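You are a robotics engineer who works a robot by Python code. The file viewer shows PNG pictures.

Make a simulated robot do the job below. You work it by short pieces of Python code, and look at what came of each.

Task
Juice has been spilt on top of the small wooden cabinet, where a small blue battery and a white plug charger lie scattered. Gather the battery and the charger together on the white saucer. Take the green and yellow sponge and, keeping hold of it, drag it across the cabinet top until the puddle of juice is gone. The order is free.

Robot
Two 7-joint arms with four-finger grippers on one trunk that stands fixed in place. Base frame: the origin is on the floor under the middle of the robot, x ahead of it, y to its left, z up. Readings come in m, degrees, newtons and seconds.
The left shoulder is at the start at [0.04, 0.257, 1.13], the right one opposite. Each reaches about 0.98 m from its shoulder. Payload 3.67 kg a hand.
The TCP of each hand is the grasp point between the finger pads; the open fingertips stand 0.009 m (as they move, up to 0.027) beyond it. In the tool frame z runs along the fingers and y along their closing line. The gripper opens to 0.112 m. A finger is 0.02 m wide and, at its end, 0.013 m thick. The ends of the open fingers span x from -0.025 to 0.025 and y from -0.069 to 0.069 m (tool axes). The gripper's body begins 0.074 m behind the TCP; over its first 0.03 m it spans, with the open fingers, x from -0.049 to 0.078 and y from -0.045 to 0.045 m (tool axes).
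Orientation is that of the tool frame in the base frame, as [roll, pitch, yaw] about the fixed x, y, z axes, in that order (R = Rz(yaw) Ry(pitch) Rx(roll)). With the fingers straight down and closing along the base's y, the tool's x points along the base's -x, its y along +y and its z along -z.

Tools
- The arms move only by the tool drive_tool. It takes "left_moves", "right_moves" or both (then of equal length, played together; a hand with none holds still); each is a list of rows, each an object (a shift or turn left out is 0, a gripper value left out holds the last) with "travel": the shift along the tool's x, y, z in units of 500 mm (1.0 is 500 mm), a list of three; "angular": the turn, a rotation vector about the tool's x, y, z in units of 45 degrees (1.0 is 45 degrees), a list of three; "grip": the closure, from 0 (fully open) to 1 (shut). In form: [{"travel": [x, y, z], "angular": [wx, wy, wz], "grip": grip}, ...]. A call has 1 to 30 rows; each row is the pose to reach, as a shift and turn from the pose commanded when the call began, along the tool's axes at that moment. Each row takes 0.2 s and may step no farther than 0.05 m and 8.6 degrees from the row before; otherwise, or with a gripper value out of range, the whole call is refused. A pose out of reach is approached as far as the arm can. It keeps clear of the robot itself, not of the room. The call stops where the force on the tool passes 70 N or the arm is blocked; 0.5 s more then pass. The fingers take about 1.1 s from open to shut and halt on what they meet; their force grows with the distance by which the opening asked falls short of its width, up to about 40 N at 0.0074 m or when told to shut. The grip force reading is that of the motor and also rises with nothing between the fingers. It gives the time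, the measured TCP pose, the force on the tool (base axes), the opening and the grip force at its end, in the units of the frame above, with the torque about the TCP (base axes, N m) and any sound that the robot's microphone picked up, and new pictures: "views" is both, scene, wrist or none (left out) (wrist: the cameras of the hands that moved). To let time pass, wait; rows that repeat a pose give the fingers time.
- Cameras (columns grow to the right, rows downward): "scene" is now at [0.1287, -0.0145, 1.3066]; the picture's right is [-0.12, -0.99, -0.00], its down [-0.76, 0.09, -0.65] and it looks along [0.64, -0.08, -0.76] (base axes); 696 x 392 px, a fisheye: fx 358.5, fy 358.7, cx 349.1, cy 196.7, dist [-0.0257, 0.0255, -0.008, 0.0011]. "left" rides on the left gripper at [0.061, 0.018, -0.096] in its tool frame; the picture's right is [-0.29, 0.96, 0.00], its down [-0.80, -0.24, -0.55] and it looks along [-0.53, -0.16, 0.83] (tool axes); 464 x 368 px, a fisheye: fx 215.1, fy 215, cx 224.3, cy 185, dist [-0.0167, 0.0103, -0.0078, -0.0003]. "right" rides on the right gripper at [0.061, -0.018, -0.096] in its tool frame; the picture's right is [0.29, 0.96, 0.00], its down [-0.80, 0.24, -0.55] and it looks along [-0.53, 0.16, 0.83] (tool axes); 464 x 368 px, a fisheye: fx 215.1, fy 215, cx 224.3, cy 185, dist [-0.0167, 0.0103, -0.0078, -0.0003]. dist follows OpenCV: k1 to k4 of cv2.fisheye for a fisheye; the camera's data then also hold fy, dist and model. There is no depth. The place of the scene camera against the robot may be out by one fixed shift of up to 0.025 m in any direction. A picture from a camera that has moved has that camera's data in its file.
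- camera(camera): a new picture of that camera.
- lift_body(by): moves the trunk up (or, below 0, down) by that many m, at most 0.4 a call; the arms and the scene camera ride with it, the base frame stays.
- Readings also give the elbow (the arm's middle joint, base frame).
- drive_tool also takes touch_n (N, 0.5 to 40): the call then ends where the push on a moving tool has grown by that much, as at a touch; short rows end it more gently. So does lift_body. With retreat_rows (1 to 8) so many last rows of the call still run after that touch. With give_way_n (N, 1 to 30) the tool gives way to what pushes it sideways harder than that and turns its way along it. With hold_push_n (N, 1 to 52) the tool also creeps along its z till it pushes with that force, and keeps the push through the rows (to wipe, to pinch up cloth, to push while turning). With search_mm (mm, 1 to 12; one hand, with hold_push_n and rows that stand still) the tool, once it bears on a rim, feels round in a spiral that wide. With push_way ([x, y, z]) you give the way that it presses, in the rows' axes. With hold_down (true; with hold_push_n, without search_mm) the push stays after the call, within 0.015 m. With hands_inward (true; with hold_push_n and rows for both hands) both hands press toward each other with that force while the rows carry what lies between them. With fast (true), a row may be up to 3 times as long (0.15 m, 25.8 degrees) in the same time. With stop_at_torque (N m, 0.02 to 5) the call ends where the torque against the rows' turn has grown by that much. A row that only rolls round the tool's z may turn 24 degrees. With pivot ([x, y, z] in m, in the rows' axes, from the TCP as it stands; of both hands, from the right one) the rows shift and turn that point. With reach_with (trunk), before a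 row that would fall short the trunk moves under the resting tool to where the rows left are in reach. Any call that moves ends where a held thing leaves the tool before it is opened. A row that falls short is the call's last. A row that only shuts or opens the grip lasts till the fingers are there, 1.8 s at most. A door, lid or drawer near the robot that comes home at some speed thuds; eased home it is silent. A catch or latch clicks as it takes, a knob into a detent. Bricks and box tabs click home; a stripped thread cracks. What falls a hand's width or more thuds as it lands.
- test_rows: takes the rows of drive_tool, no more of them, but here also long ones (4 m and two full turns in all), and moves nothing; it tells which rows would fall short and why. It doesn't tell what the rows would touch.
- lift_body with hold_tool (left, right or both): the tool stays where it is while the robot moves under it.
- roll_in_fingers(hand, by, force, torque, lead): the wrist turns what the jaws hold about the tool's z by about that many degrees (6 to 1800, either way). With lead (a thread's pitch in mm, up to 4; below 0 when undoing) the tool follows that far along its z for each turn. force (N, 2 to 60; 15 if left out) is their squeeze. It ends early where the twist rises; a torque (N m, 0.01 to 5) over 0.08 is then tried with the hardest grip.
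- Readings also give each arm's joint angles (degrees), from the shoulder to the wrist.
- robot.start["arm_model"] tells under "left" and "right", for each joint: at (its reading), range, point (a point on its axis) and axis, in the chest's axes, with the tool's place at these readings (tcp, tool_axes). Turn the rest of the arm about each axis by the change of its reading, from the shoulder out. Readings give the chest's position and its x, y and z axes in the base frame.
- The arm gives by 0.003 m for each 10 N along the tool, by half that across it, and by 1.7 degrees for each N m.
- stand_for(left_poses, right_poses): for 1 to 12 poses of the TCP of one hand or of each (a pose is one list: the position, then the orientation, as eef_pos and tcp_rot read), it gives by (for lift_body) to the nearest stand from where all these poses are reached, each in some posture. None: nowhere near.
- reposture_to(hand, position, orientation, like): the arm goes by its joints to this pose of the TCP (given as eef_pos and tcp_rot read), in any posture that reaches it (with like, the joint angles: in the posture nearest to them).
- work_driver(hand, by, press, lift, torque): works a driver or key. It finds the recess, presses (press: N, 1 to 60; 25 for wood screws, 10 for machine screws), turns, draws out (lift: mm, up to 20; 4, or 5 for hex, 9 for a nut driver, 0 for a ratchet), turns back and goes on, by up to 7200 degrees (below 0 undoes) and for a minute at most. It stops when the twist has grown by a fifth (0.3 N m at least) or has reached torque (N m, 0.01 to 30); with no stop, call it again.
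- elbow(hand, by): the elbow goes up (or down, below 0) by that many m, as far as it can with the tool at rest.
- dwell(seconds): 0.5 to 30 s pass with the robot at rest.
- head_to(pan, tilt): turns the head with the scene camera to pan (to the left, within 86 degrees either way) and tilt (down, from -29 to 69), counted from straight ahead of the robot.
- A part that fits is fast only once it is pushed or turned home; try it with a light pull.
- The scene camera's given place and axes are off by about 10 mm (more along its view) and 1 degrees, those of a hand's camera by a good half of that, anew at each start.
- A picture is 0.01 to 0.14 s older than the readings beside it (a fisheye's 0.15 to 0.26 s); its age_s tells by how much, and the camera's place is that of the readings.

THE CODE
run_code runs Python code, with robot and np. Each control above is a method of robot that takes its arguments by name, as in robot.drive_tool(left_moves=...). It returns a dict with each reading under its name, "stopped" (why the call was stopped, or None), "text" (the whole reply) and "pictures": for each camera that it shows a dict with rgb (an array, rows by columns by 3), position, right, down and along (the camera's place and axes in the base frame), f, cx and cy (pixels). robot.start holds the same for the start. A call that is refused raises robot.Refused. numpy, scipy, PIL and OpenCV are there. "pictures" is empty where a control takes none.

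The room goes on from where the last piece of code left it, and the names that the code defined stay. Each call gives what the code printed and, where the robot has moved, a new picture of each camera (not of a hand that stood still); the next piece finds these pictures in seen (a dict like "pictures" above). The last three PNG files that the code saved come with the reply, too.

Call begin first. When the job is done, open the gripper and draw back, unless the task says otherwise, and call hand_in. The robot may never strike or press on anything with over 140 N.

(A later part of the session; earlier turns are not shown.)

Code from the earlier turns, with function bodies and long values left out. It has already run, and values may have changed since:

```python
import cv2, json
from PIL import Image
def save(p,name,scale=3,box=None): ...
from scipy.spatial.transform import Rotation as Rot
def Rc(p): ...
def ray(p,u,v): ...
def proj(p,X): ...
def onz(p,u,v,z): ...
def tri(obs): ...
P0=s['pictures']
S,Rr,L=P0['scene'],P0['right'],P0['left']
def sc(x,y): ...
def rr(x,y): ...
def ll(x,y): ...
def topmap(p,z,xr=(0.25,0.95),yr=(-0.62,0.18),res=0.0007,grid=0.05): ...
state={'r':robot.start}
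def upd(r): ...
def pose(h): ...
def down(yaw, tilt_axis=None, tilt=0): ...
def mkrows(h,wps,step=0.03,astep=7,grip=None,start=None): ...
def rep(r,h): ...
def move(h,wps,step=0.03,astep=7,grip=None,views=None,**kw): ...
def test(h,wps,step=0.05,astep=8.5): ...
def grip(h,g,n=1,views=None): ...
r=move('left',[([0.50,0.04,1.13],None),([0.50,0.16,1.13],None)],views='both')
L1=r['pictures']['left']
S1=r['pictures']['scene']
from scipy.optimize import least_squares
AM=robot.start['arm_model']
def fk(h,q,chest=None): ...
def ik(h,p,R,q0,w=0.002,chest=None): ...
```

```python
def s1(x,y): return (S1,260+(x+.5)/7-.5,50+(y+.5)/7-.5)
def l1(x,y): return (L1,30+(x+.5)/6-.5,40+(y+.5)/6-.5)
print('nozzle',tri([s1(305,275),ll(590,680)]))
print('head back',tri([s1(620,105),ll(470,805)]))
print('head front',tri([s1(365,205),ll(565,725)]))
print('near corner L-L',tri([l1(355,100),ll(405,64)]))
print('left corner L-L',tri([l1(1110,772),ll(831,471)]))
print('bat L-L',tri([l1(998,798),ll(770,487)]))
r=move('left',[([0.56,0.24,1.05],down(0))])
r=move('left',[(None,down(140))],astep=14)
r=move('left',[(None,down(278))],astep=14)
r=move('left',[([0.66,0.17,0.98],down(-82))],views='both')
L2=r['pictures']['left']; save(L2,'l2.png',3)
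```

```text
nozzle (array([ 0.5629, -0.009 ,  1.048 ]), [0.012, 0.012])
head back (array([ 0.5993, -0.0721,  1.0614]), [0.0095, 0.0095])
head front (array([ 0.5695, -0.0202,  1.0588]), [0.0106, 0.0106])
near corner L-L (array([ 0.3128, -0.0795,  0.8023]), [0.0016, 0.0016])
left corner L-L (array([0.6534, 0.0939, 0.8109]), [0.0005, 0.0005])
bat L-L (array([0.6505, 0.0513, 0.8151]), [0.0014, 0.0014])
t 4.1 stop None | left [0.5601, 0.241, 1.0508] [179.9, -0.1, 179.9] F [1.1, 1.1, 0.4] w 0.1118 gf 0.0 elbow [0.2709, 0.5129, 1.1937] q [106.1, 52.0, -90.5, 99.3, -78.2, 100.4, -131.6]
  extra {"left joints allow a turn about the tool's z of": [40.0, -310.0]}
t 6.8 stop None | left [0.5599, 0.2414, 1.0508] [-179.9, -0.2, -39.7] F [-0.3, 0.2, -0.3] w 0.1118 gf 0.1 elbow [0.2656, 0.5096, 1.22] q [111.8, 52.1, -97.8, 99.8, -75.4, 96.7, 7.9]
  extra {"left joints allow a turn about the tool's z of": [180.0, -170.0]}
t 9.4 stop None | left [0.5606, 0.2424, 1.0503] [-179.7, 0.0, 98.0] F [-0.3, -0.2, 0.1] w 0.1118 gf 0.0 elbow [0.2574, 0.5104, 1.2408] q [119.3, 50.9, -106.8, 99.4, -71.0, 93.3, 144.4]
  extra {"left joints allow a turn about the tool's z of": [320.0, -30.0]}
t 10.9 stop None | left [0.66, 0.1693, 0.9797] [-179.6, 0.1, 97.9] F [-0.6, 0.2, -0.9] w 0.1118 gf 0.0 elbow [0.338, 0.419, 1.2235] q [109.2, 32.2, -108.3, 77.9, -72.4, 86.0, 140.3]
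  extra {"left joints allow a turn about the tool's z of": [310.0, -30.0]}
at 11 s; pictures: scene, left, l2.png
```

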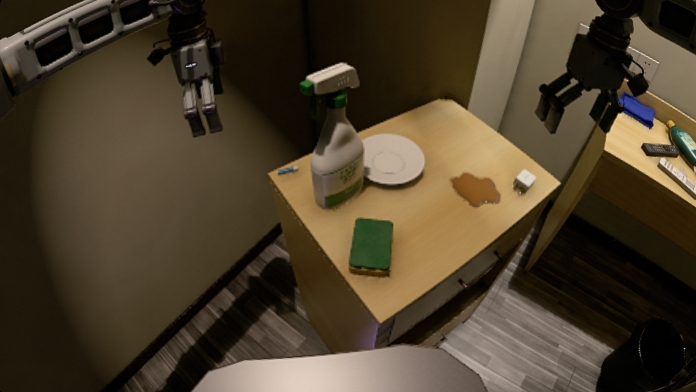

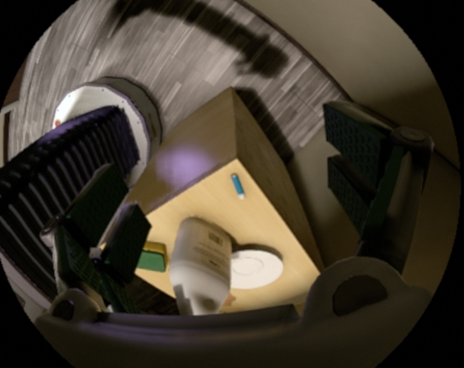

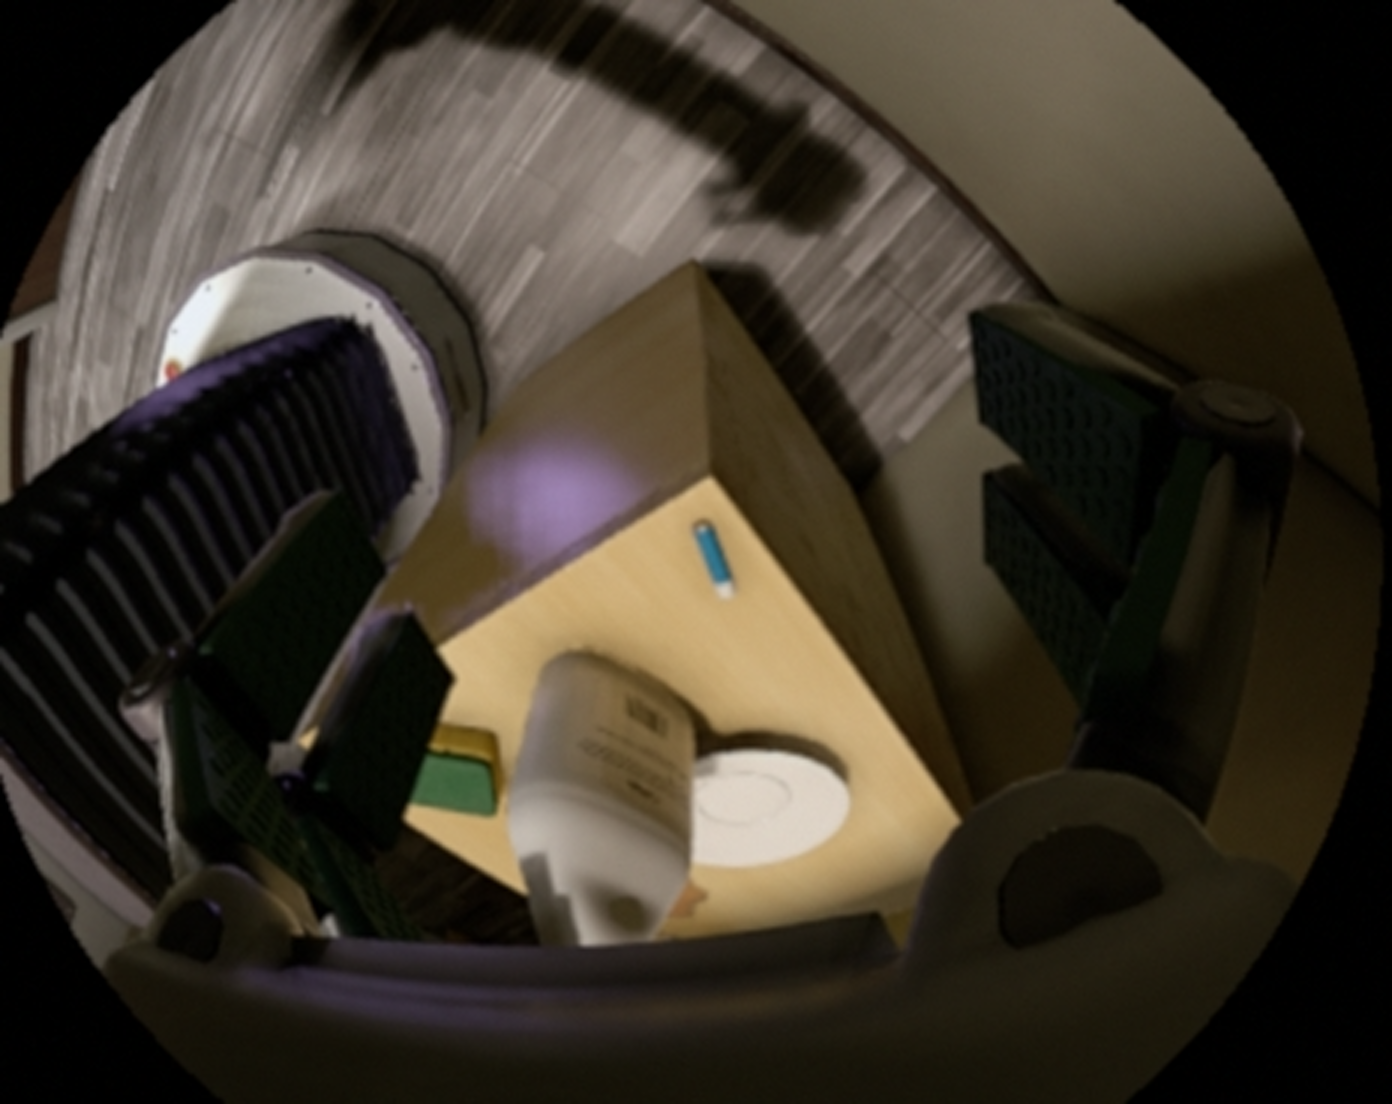

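```python
def l2(x,y): return (L2,(x+.5)/3-.5,(y+.5)/3-.5)
print('corner',tri([l2(711,476),l1(1110,772),ll(831,471)]))
print('bat',tri([l2(713,558),l1(998,798),ll(770,487)]))
r=move('left',[([0.665,0.11,0.89],down(-82))],grip=0.6,step=0.02,views='both')
L3=r['pictures']['left']; save(L3,'l3.png',3); S3=r['pictures']['scene']; save(S3,'s3.png',4,(150,0,450,280))
```

```text
corner (array([0.6622, 0.0929, 0.7966]), [0.0023, 0.0026, 0.0028])
bat (array([0.6579, 0.0492, 0.8028]), [0.0018, 0.0029, 0.0023])
t 12.6 stop None | left [0.6638, 0.1096, 0.8901] [179.7, -0.1, 97.8] F [0.9, 0.0, -0.7] w 0.0449 gf 0.0 elbow [0.3674, 0.3749, 1.1858] q [101.8, 24.8, -109.9, 75.2, -76.1, 78.3, 145.0]
  extra {"left joints allow a turn about the tool's z of": [310.0, -30.0]}
at 13 s; pictures: scene, left, l3.png, s3.png
```

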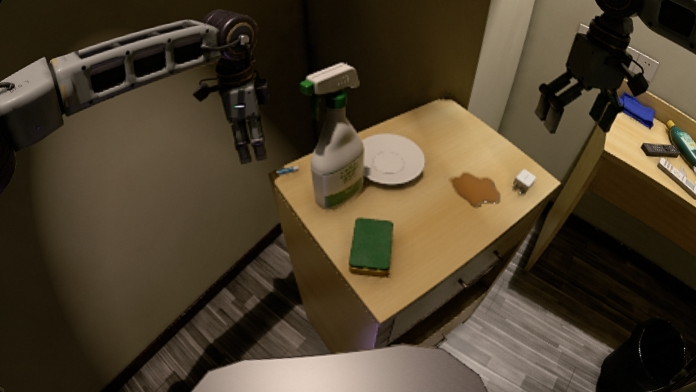

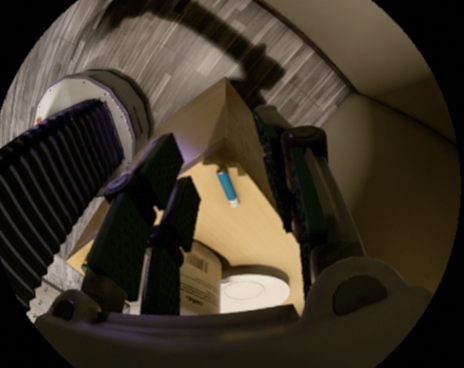

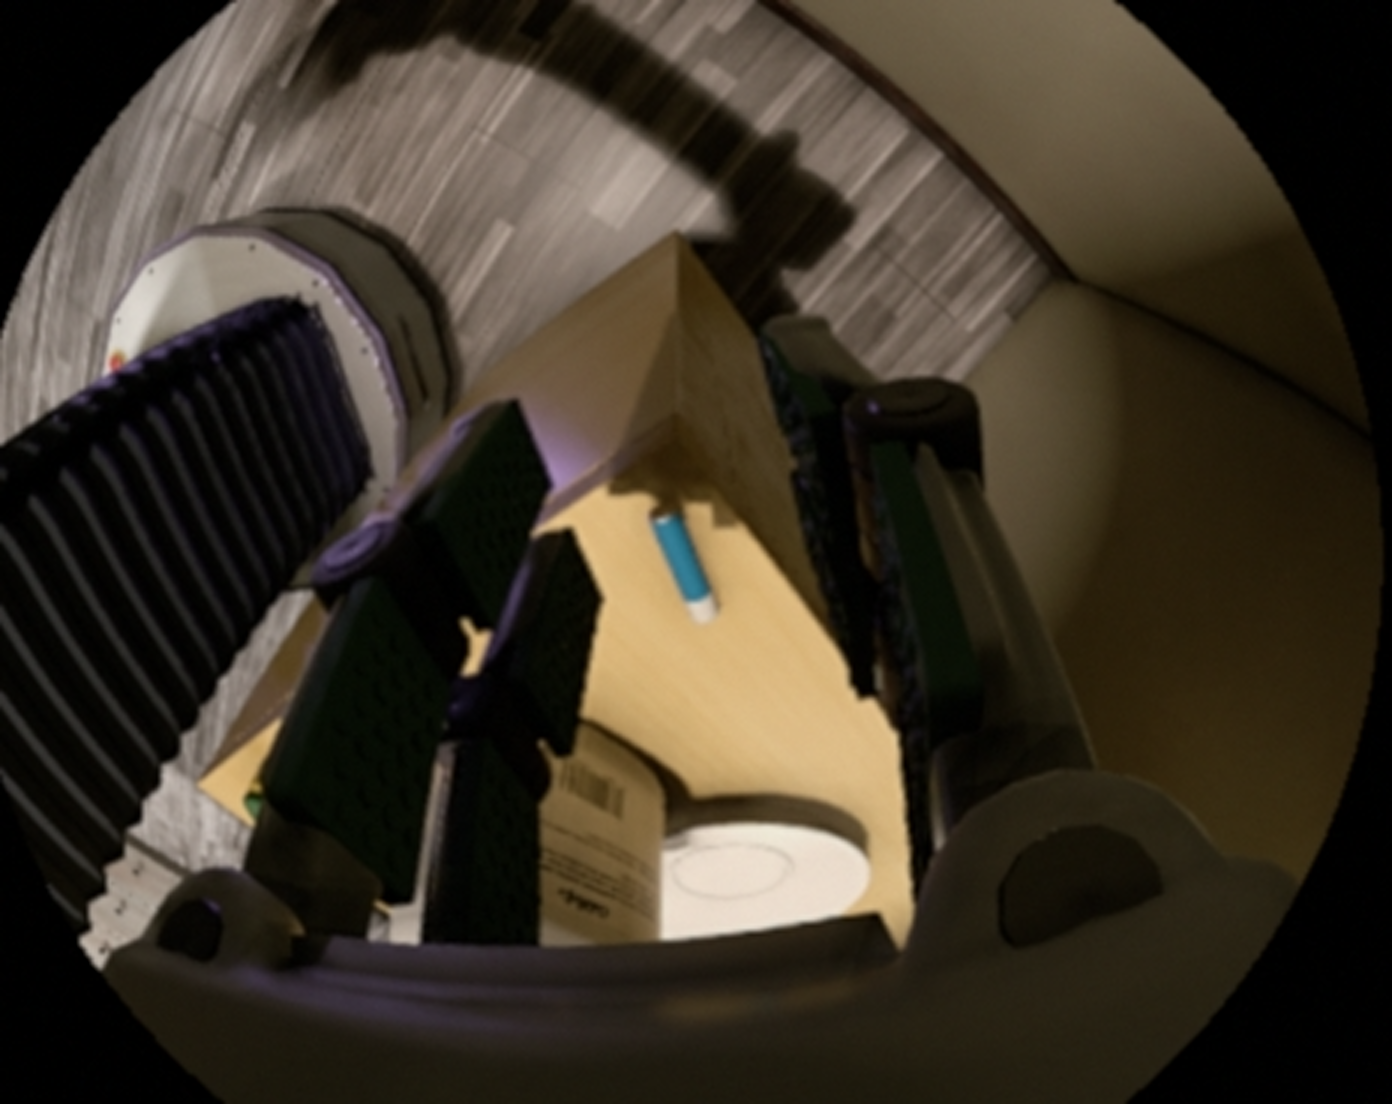

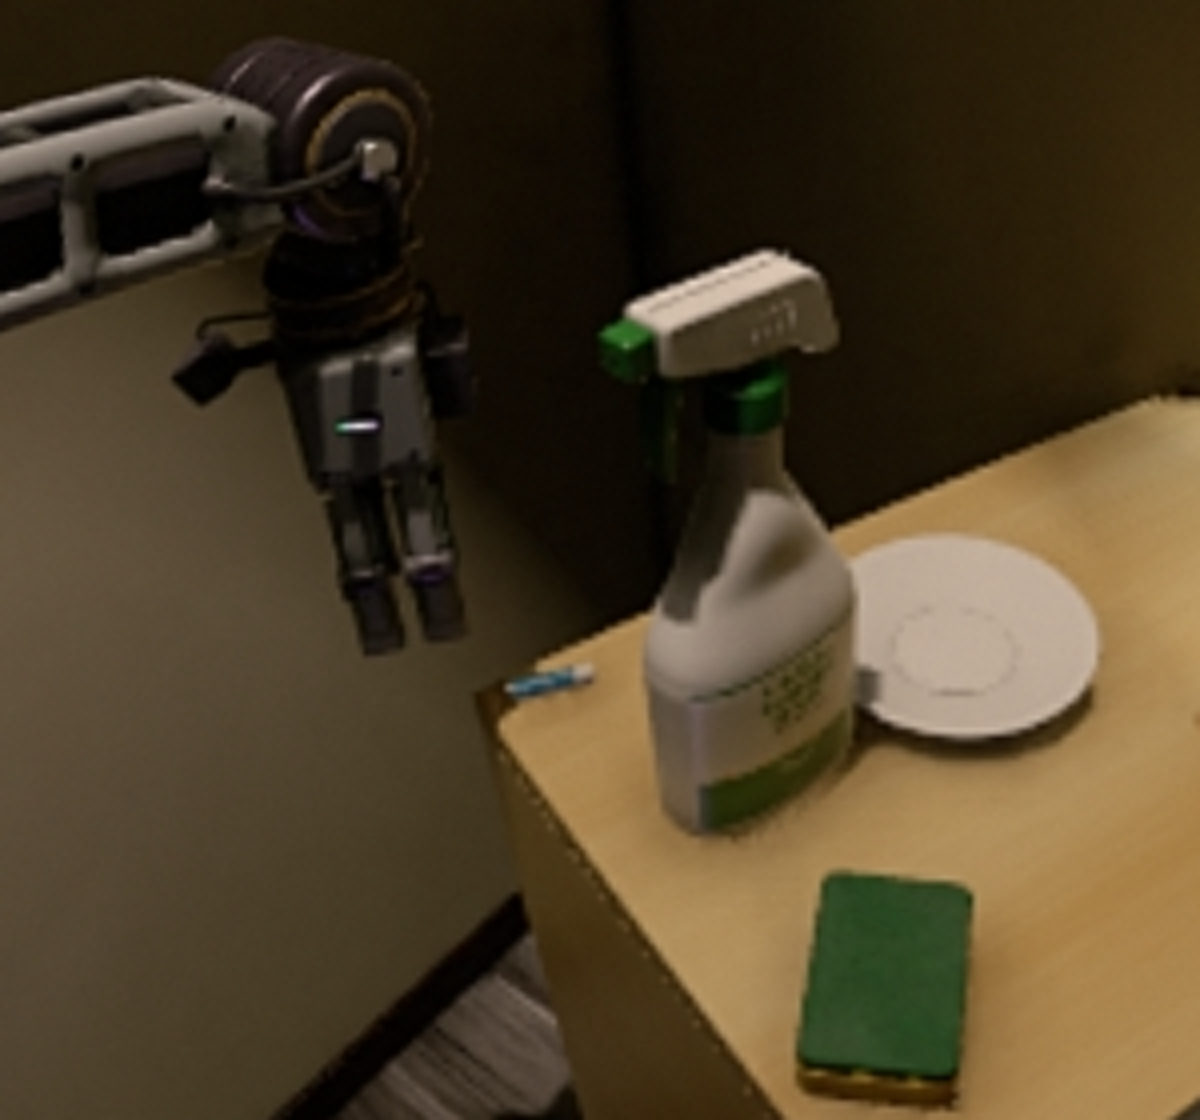

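```python
def l3(x,y): return (L3,(x+.5)/3-.5,(y+.5)/3-.5)
print('end A',tri([l3(666,514),l2(702,524),ll(798,479)]))
print('end B',tri([l3(705,618),l2(727,595),ll(740,498)]))
for z in (0.795,0.80,0.805):
    a=onz(*l3(666,514),z);b=onz(*l3(705,618),z);print(z,a.round(4),b.round(4),np.linalg.norm(a-b),np.degrees(np.arctan2(*(b-a)[1::-1])))
r=move('left',[([0.660,0.07,0.865],down(-82))],step=0.01,views='both')
L4=r['pictures']['left']; save(L4,'l3.png',3); S3=r['pictures']['scene']; save(S3,'s3.png',4,(150,0,450,280))
```

```text
end A (array([0.6562, 0.071 , 0.8068]), [0.001, 0.0009, 0.0002])
end B (array([0.6622, 0.0277, 0.8069]), [0.0017, 0.0021, 0.0033])
0.795 [0.6545 0.0634 0.795 ] [0.6619 0.0159 0.795 ] 0.04806586726185906 -81.20304783757656
0.8 [0.655  0.0662 0.8   ] [0.6622 0.02   0.8   ] 0.04681610472254916 -81.20304783757656
0.805 [0.6555 0.0691 0.805 ] [0.6625 0.024  0.805 ] 0.04556634218323923 -81.20304783757656
t 13.9 stop None | left [0.6622, 0.0696, 0.8656] [179.7, -0.2, 98.5] F [0.0, 0.2, -0.2] w 0.0449 gf 0.0 elbow [0.3783, 0.3474, 1.173] q [99.4, 19.9, -110.0, 72.5, -76.7, 76.7, 148.0]
  extra {"left joints allow a turn about the tool's z of": [320.0, -20.0]}
at 14 s; pictures: scene, left, l3.png, s3.png
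```

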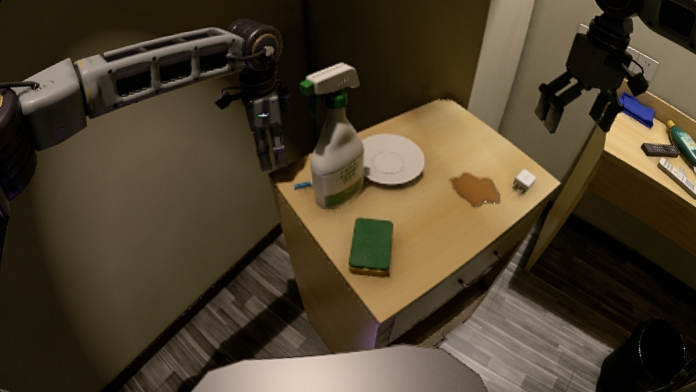

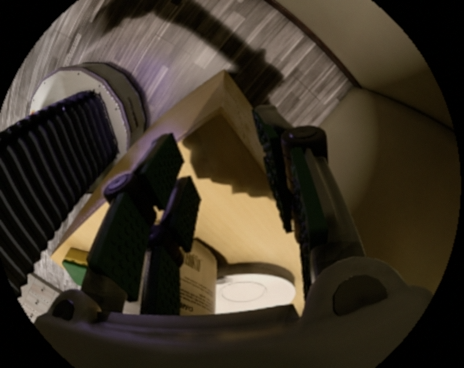

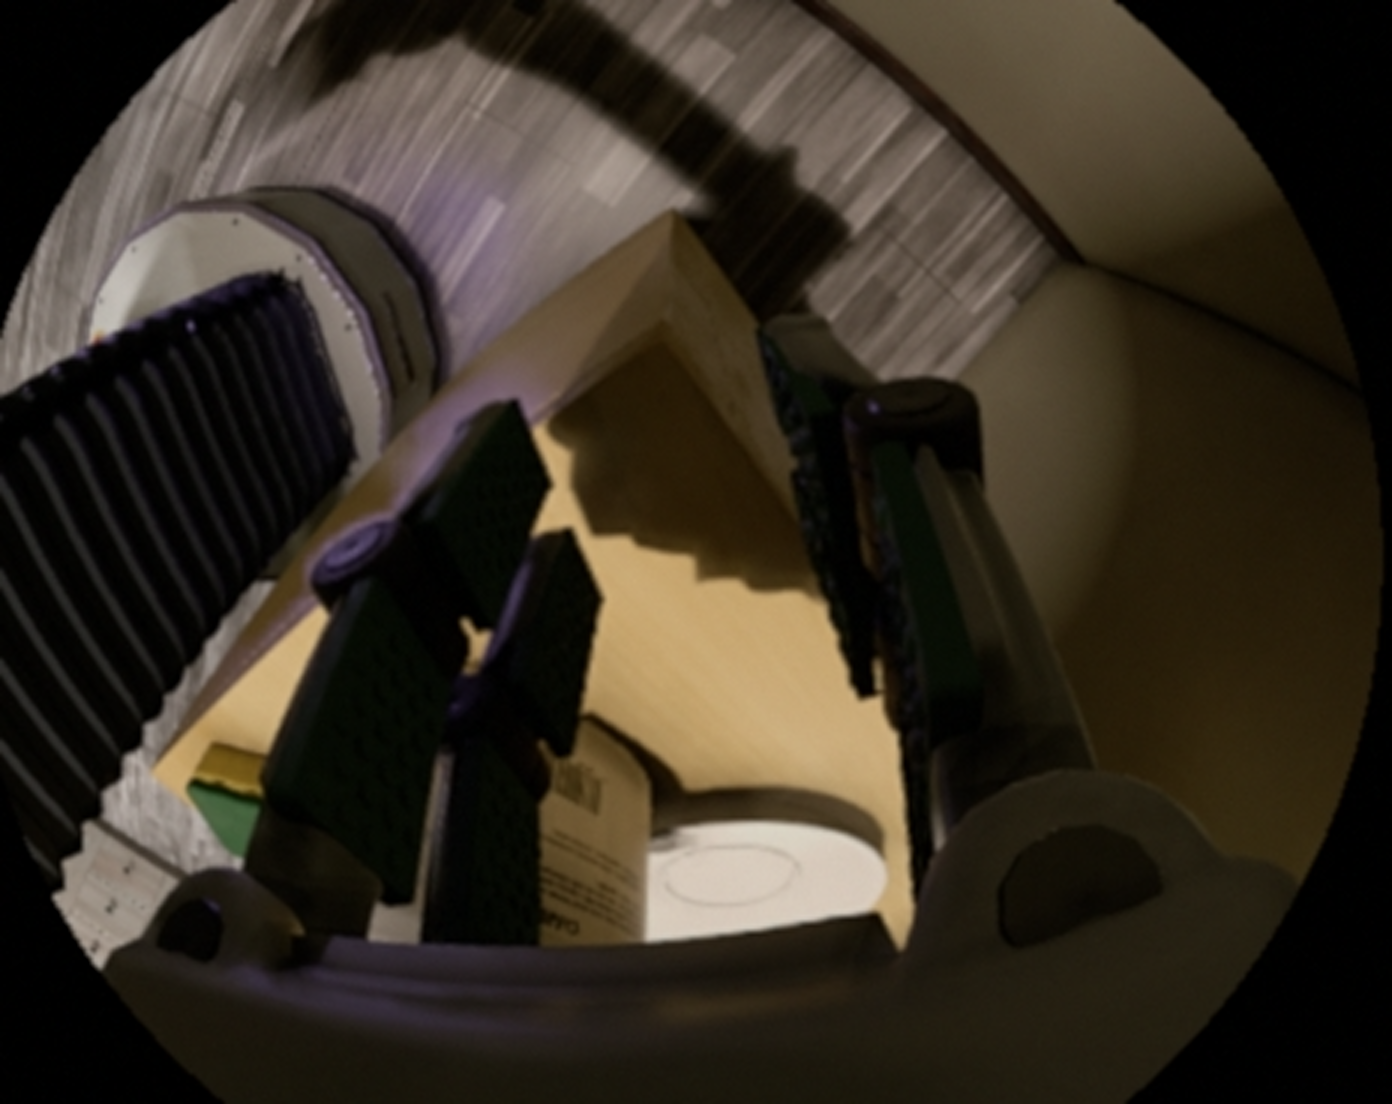

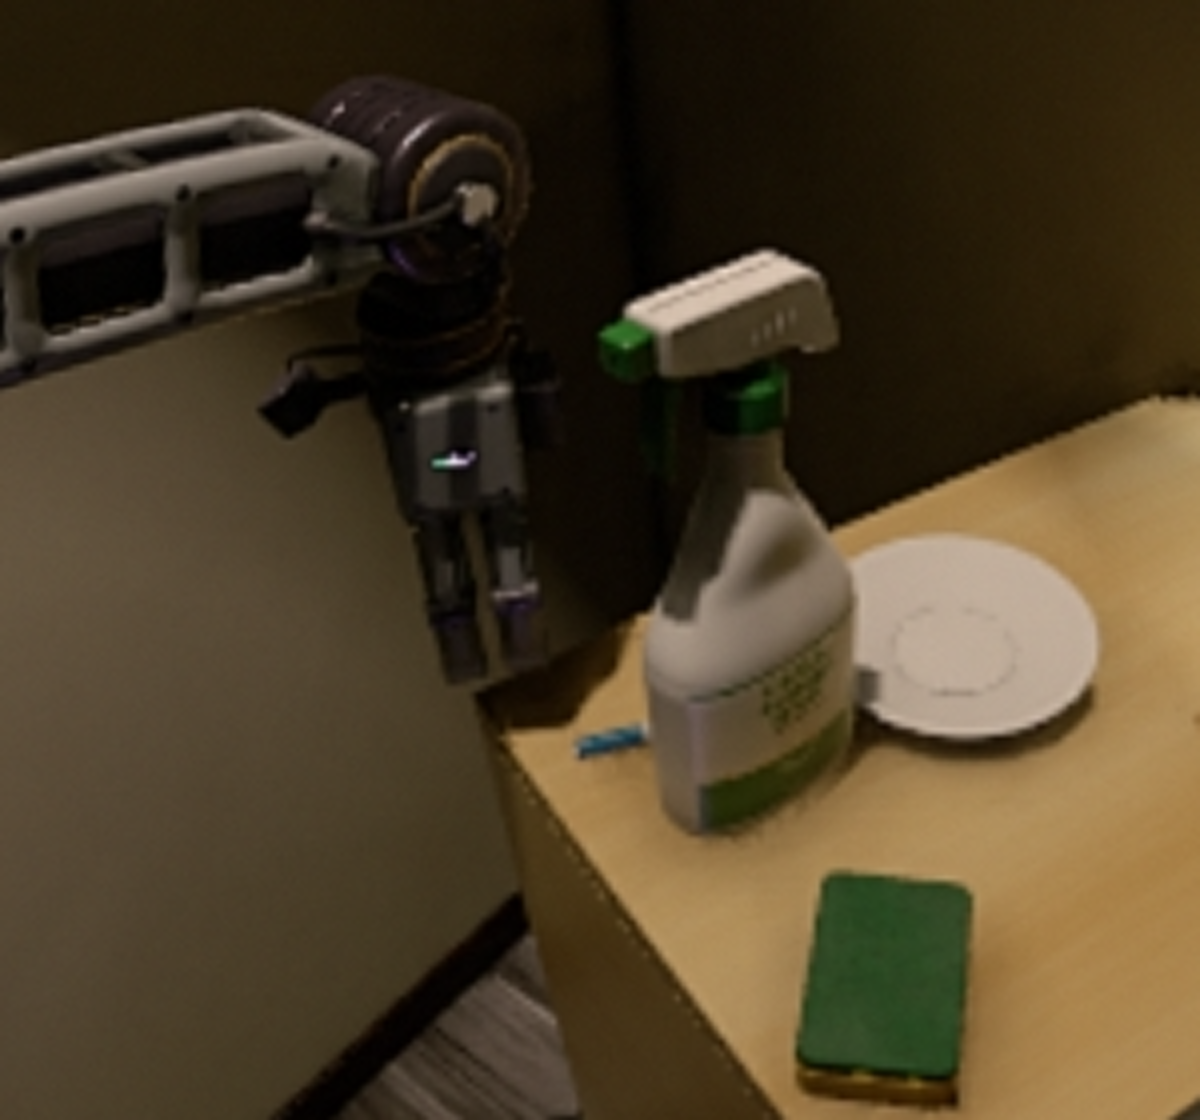

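```python
Sa=S3
r=upd(robot.dwell(seconds=1.0)); print(r['text'][-400:])
r=move('left',[([0.63,0.11,0.91],down(-82))],step=0.015,grip=0.2,views='both')
L5=r['pictures']['left']; save(L5,'l3.png',3); S5=r['pictures']['scene']; save(S5,'s3.png',7,(260,50,440,230))
print(onz(Sa,150+578/4,748/4,0.80), onz(S1,*s1(128,857)[1:],0.80))
```

```text
34, 0.12, -0.08]
right_wrist_torque: [0.01, -0.04, -0.01]
right_width: 0.1115
right_grip_force: 0.1
right_joint angles: [-17.0, 116.1, 21.5, 107.7, 114.6, -84.9, 25.3]
right_elbow: [0.1163, -0.5673, 1.2823]
trunk travel left (down, up): [-0.25, 0.264]
chest position: [0.0053, -0.0012, 1.1296]
chest axes: [[1.0, 0.0, -0.0047], [0.0, 1.0, 0.0015], [0.0047, -0.0015, 1.0]]
head pan, tilt: [-7.0, 49.3]
t 16.3 stop None | left [0.6299, 0.1103, 0.9111] [179.8, 0.3, 97.8] F [0.7, -0.7, 0.0] w 0.09 gf 0.0 elbow [0.353, 0.4014, 1.2002] q [104.5, 29.3, -109.1, 84.2, -76.2, 79.1, 149.4]
  extra {"left joints allow a turn about the tool's z of": [320.0, -20.0]}
[0.59493248 0.03436716 0.8       ] [0.64015227 0.0682373  0.8       ]
at 16 s; pictures: scene, left, l3.png, s3.png
```

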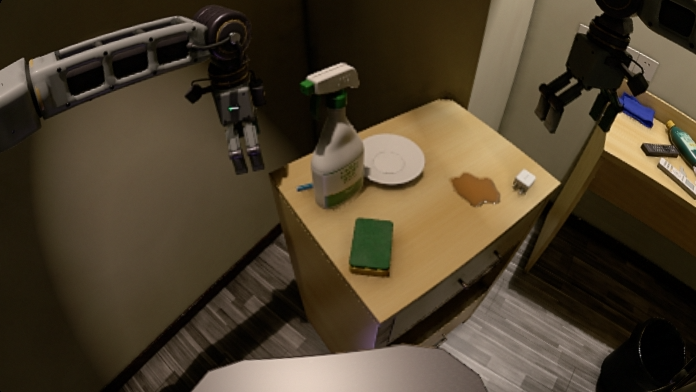

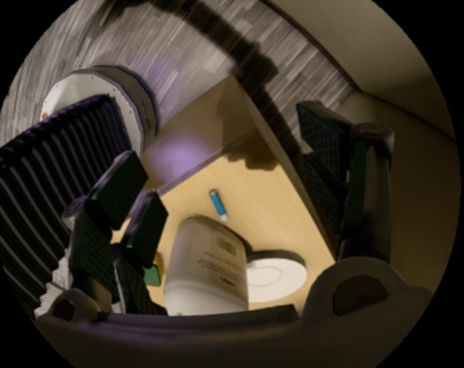

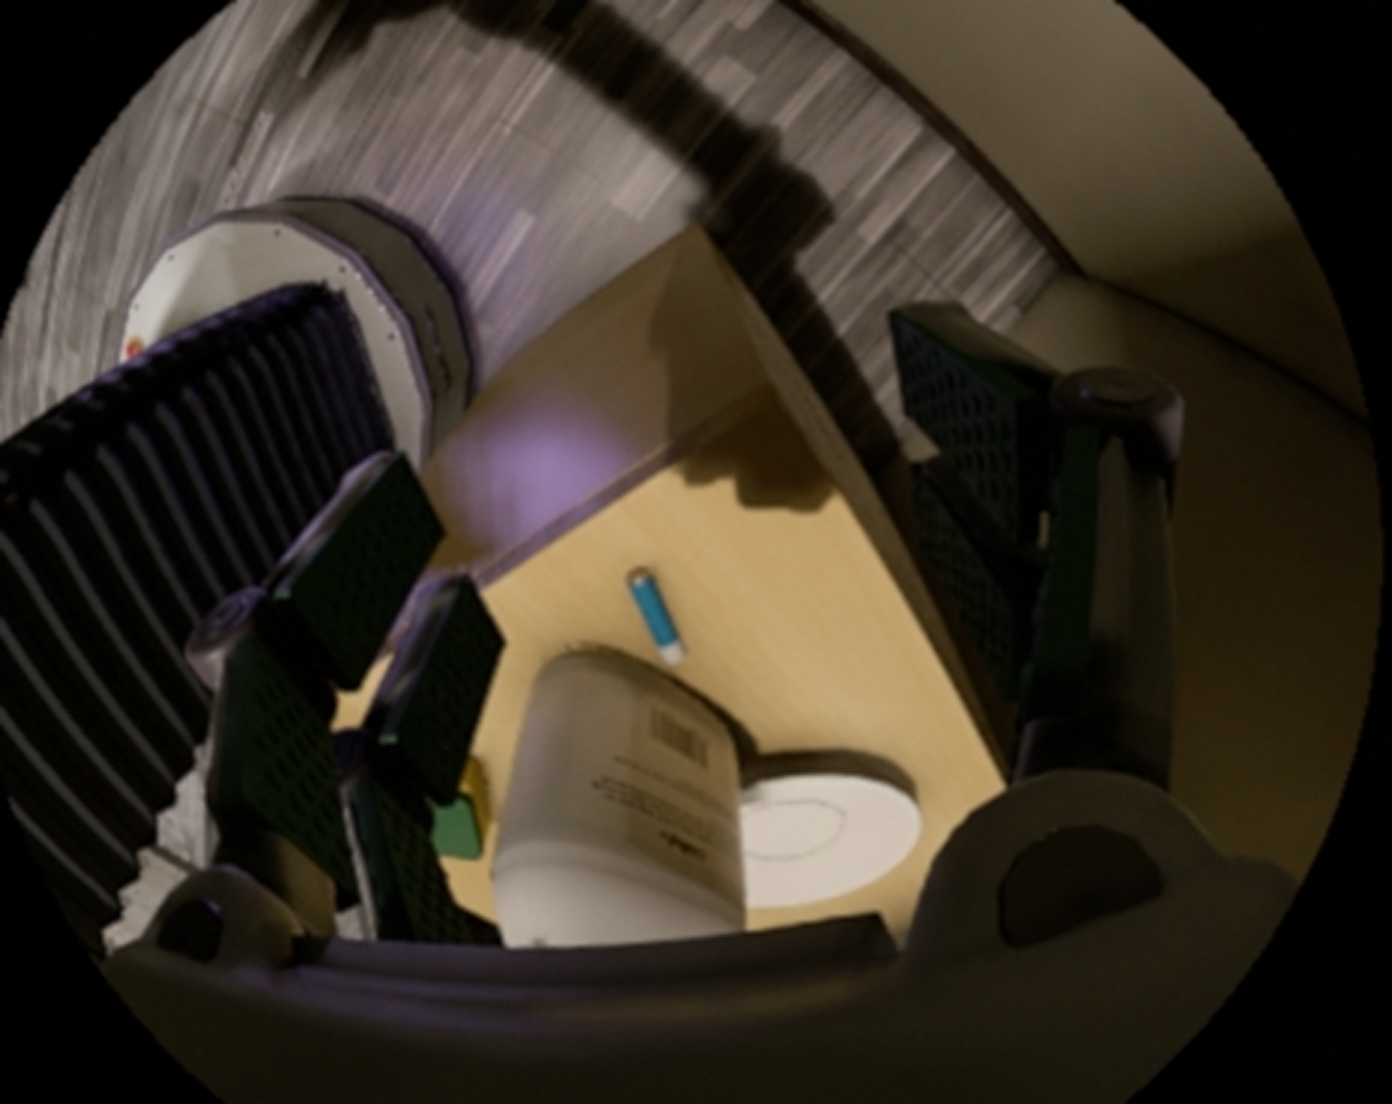

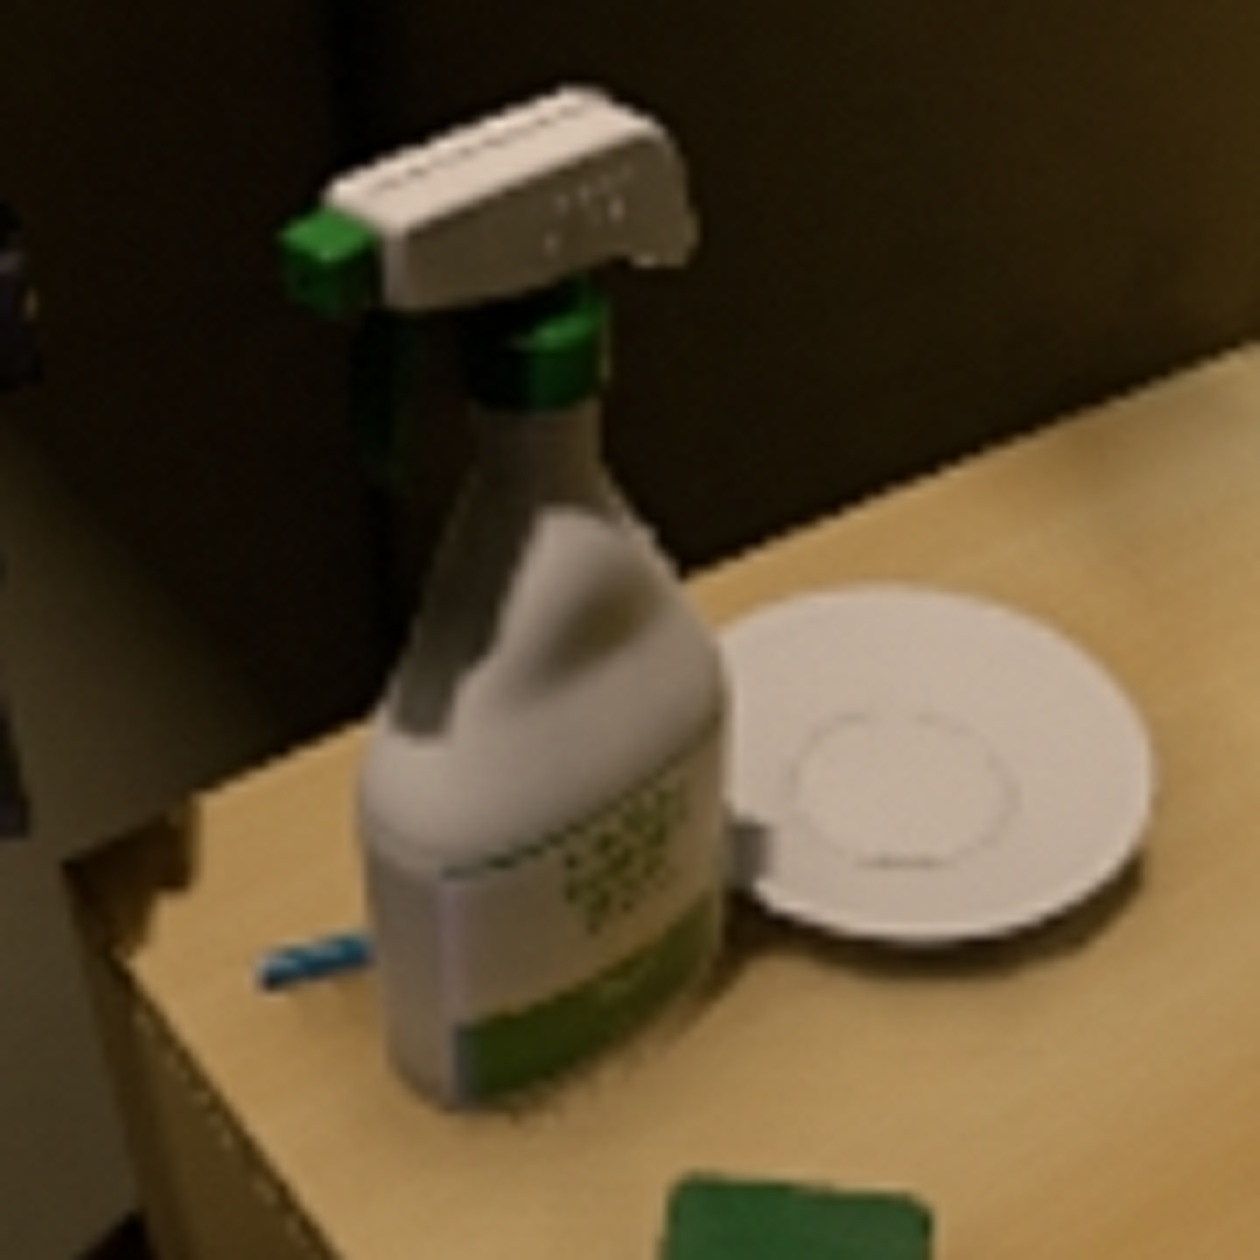

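```python
def l5(x,y): return (L5,(x+.5)/3-.5,(y+.5)/3-.5)
for z in (0.80,0.805):
    a=onz(*l5(641,578),z);b=onz(*l5(677,660),z);print(z,a.round(4),b.round(4),np.linalg.norm(a-b),np.degrees(np.arctan2(*(b-a)[1::-1])))
ims=[topmap(p,0.80,(0.50,0.72),(-0.14,0.12),0.0004,0.02) for p in (L5,L2,L1,S5)]
Image.fromarray(np.vstack([np.hstack(ims[:2]),np.hstack(ims[2:])])).save('m.png')
```

```text
0.8 [0.6042 0.0282 0.8   ] [ 0.6115 -0.0181  0.8   ] 0.04681316615056329 -81.00137428925102
0.805 [0.6051 0.0317 0.805 ] [ 0.6122 -0.0134  0.805 ] 0.045684049745581067 -81.0013742892511
at 16 s; pictures: m.png
```

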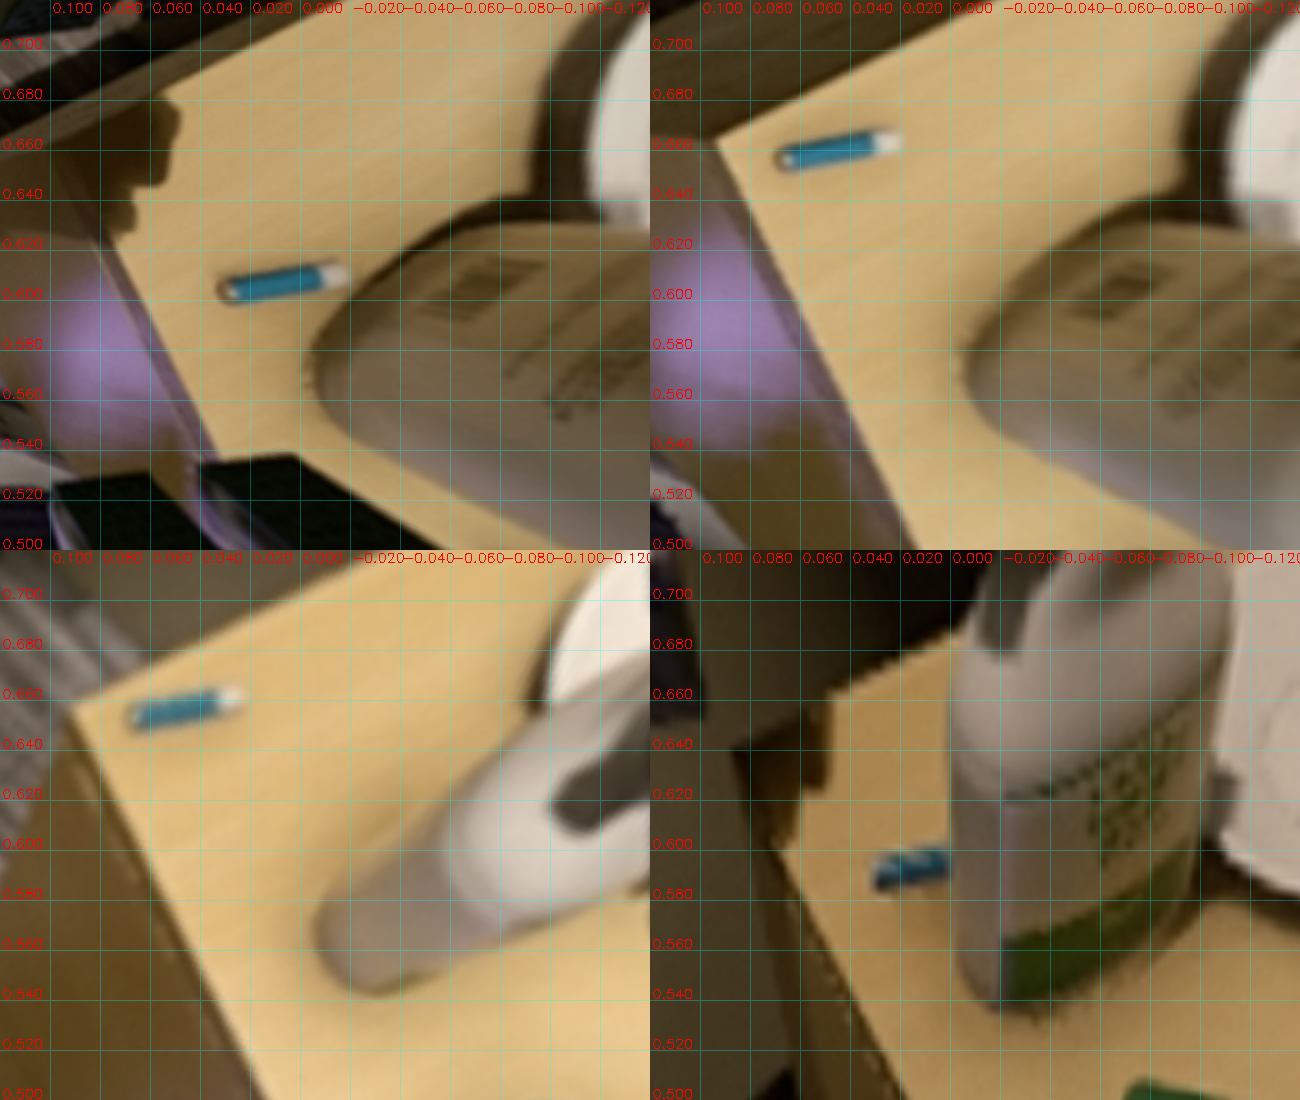

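```python
def toolcam(h,dp=np.zeros(3),dr=np.zeros(3)):
    p=P0[h]; tp=np.array(robot.start[h+'_eef_pos']); R=Rot.from_euler('xyz',robot.start[h+'_tcp_rot'],degrees=True)
    c=dict(p); D=Rot.from_rotvec(dr)
    c['position']=R.inv().apply(p['position']-tp)+dp
    for k in('right','down','along'): c[k]=D.apply(R.inv().apply(p[k]))
    return c
tc=toolcam('left'); print(tc['position'],tc['right'],tc['down'],tc['along'])
def tips(w,z): return np.array([[x,sg*w/2,z] for sg in(-1,1) for x in(0.025,0.005,-0.005,-0.025)])
def bright(im,g=0.5): return (255*(im/255.)**g).astype(np.uint8)
def ovl(p,cam,pts,name,scale=4,box=(80,80,380,260),g=0.55):
    im=cv2.resize(bright(p['rgb'][box[1]:box[3],box[0]:box[2]],g),None,fx=scale,fy=scale,interpolation=cv2.INTER_CUBIC)
    for u,v in proj(cam,pts): cv2.circle(im,(int(round((u-box[0]+.5)*scale-.5)),int(round((v-box[1]+.5)*scale-.5))),3,(255,0,0),-1)
    Image.fromarray(im).save(name)
ovl(L2,tc,tips(0.1118,0.009),'a.png');ovl(L5,tc,tips(0.09,0.017),'b.png');ovl(L3,tc,tips(0.0449,0.025),'c.png')
```

```text
[ 0.06043429  0.01976347 -0.09676565] [-2.87228583e-01  9.57904450e-01 -1.28142387e-04] [-0.79772063 -0.23934237 -0.55351857] [-0.53027565 -0.15892853  0.83282389]
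at 16 s; pictures: a.png, b.png, c.png
```

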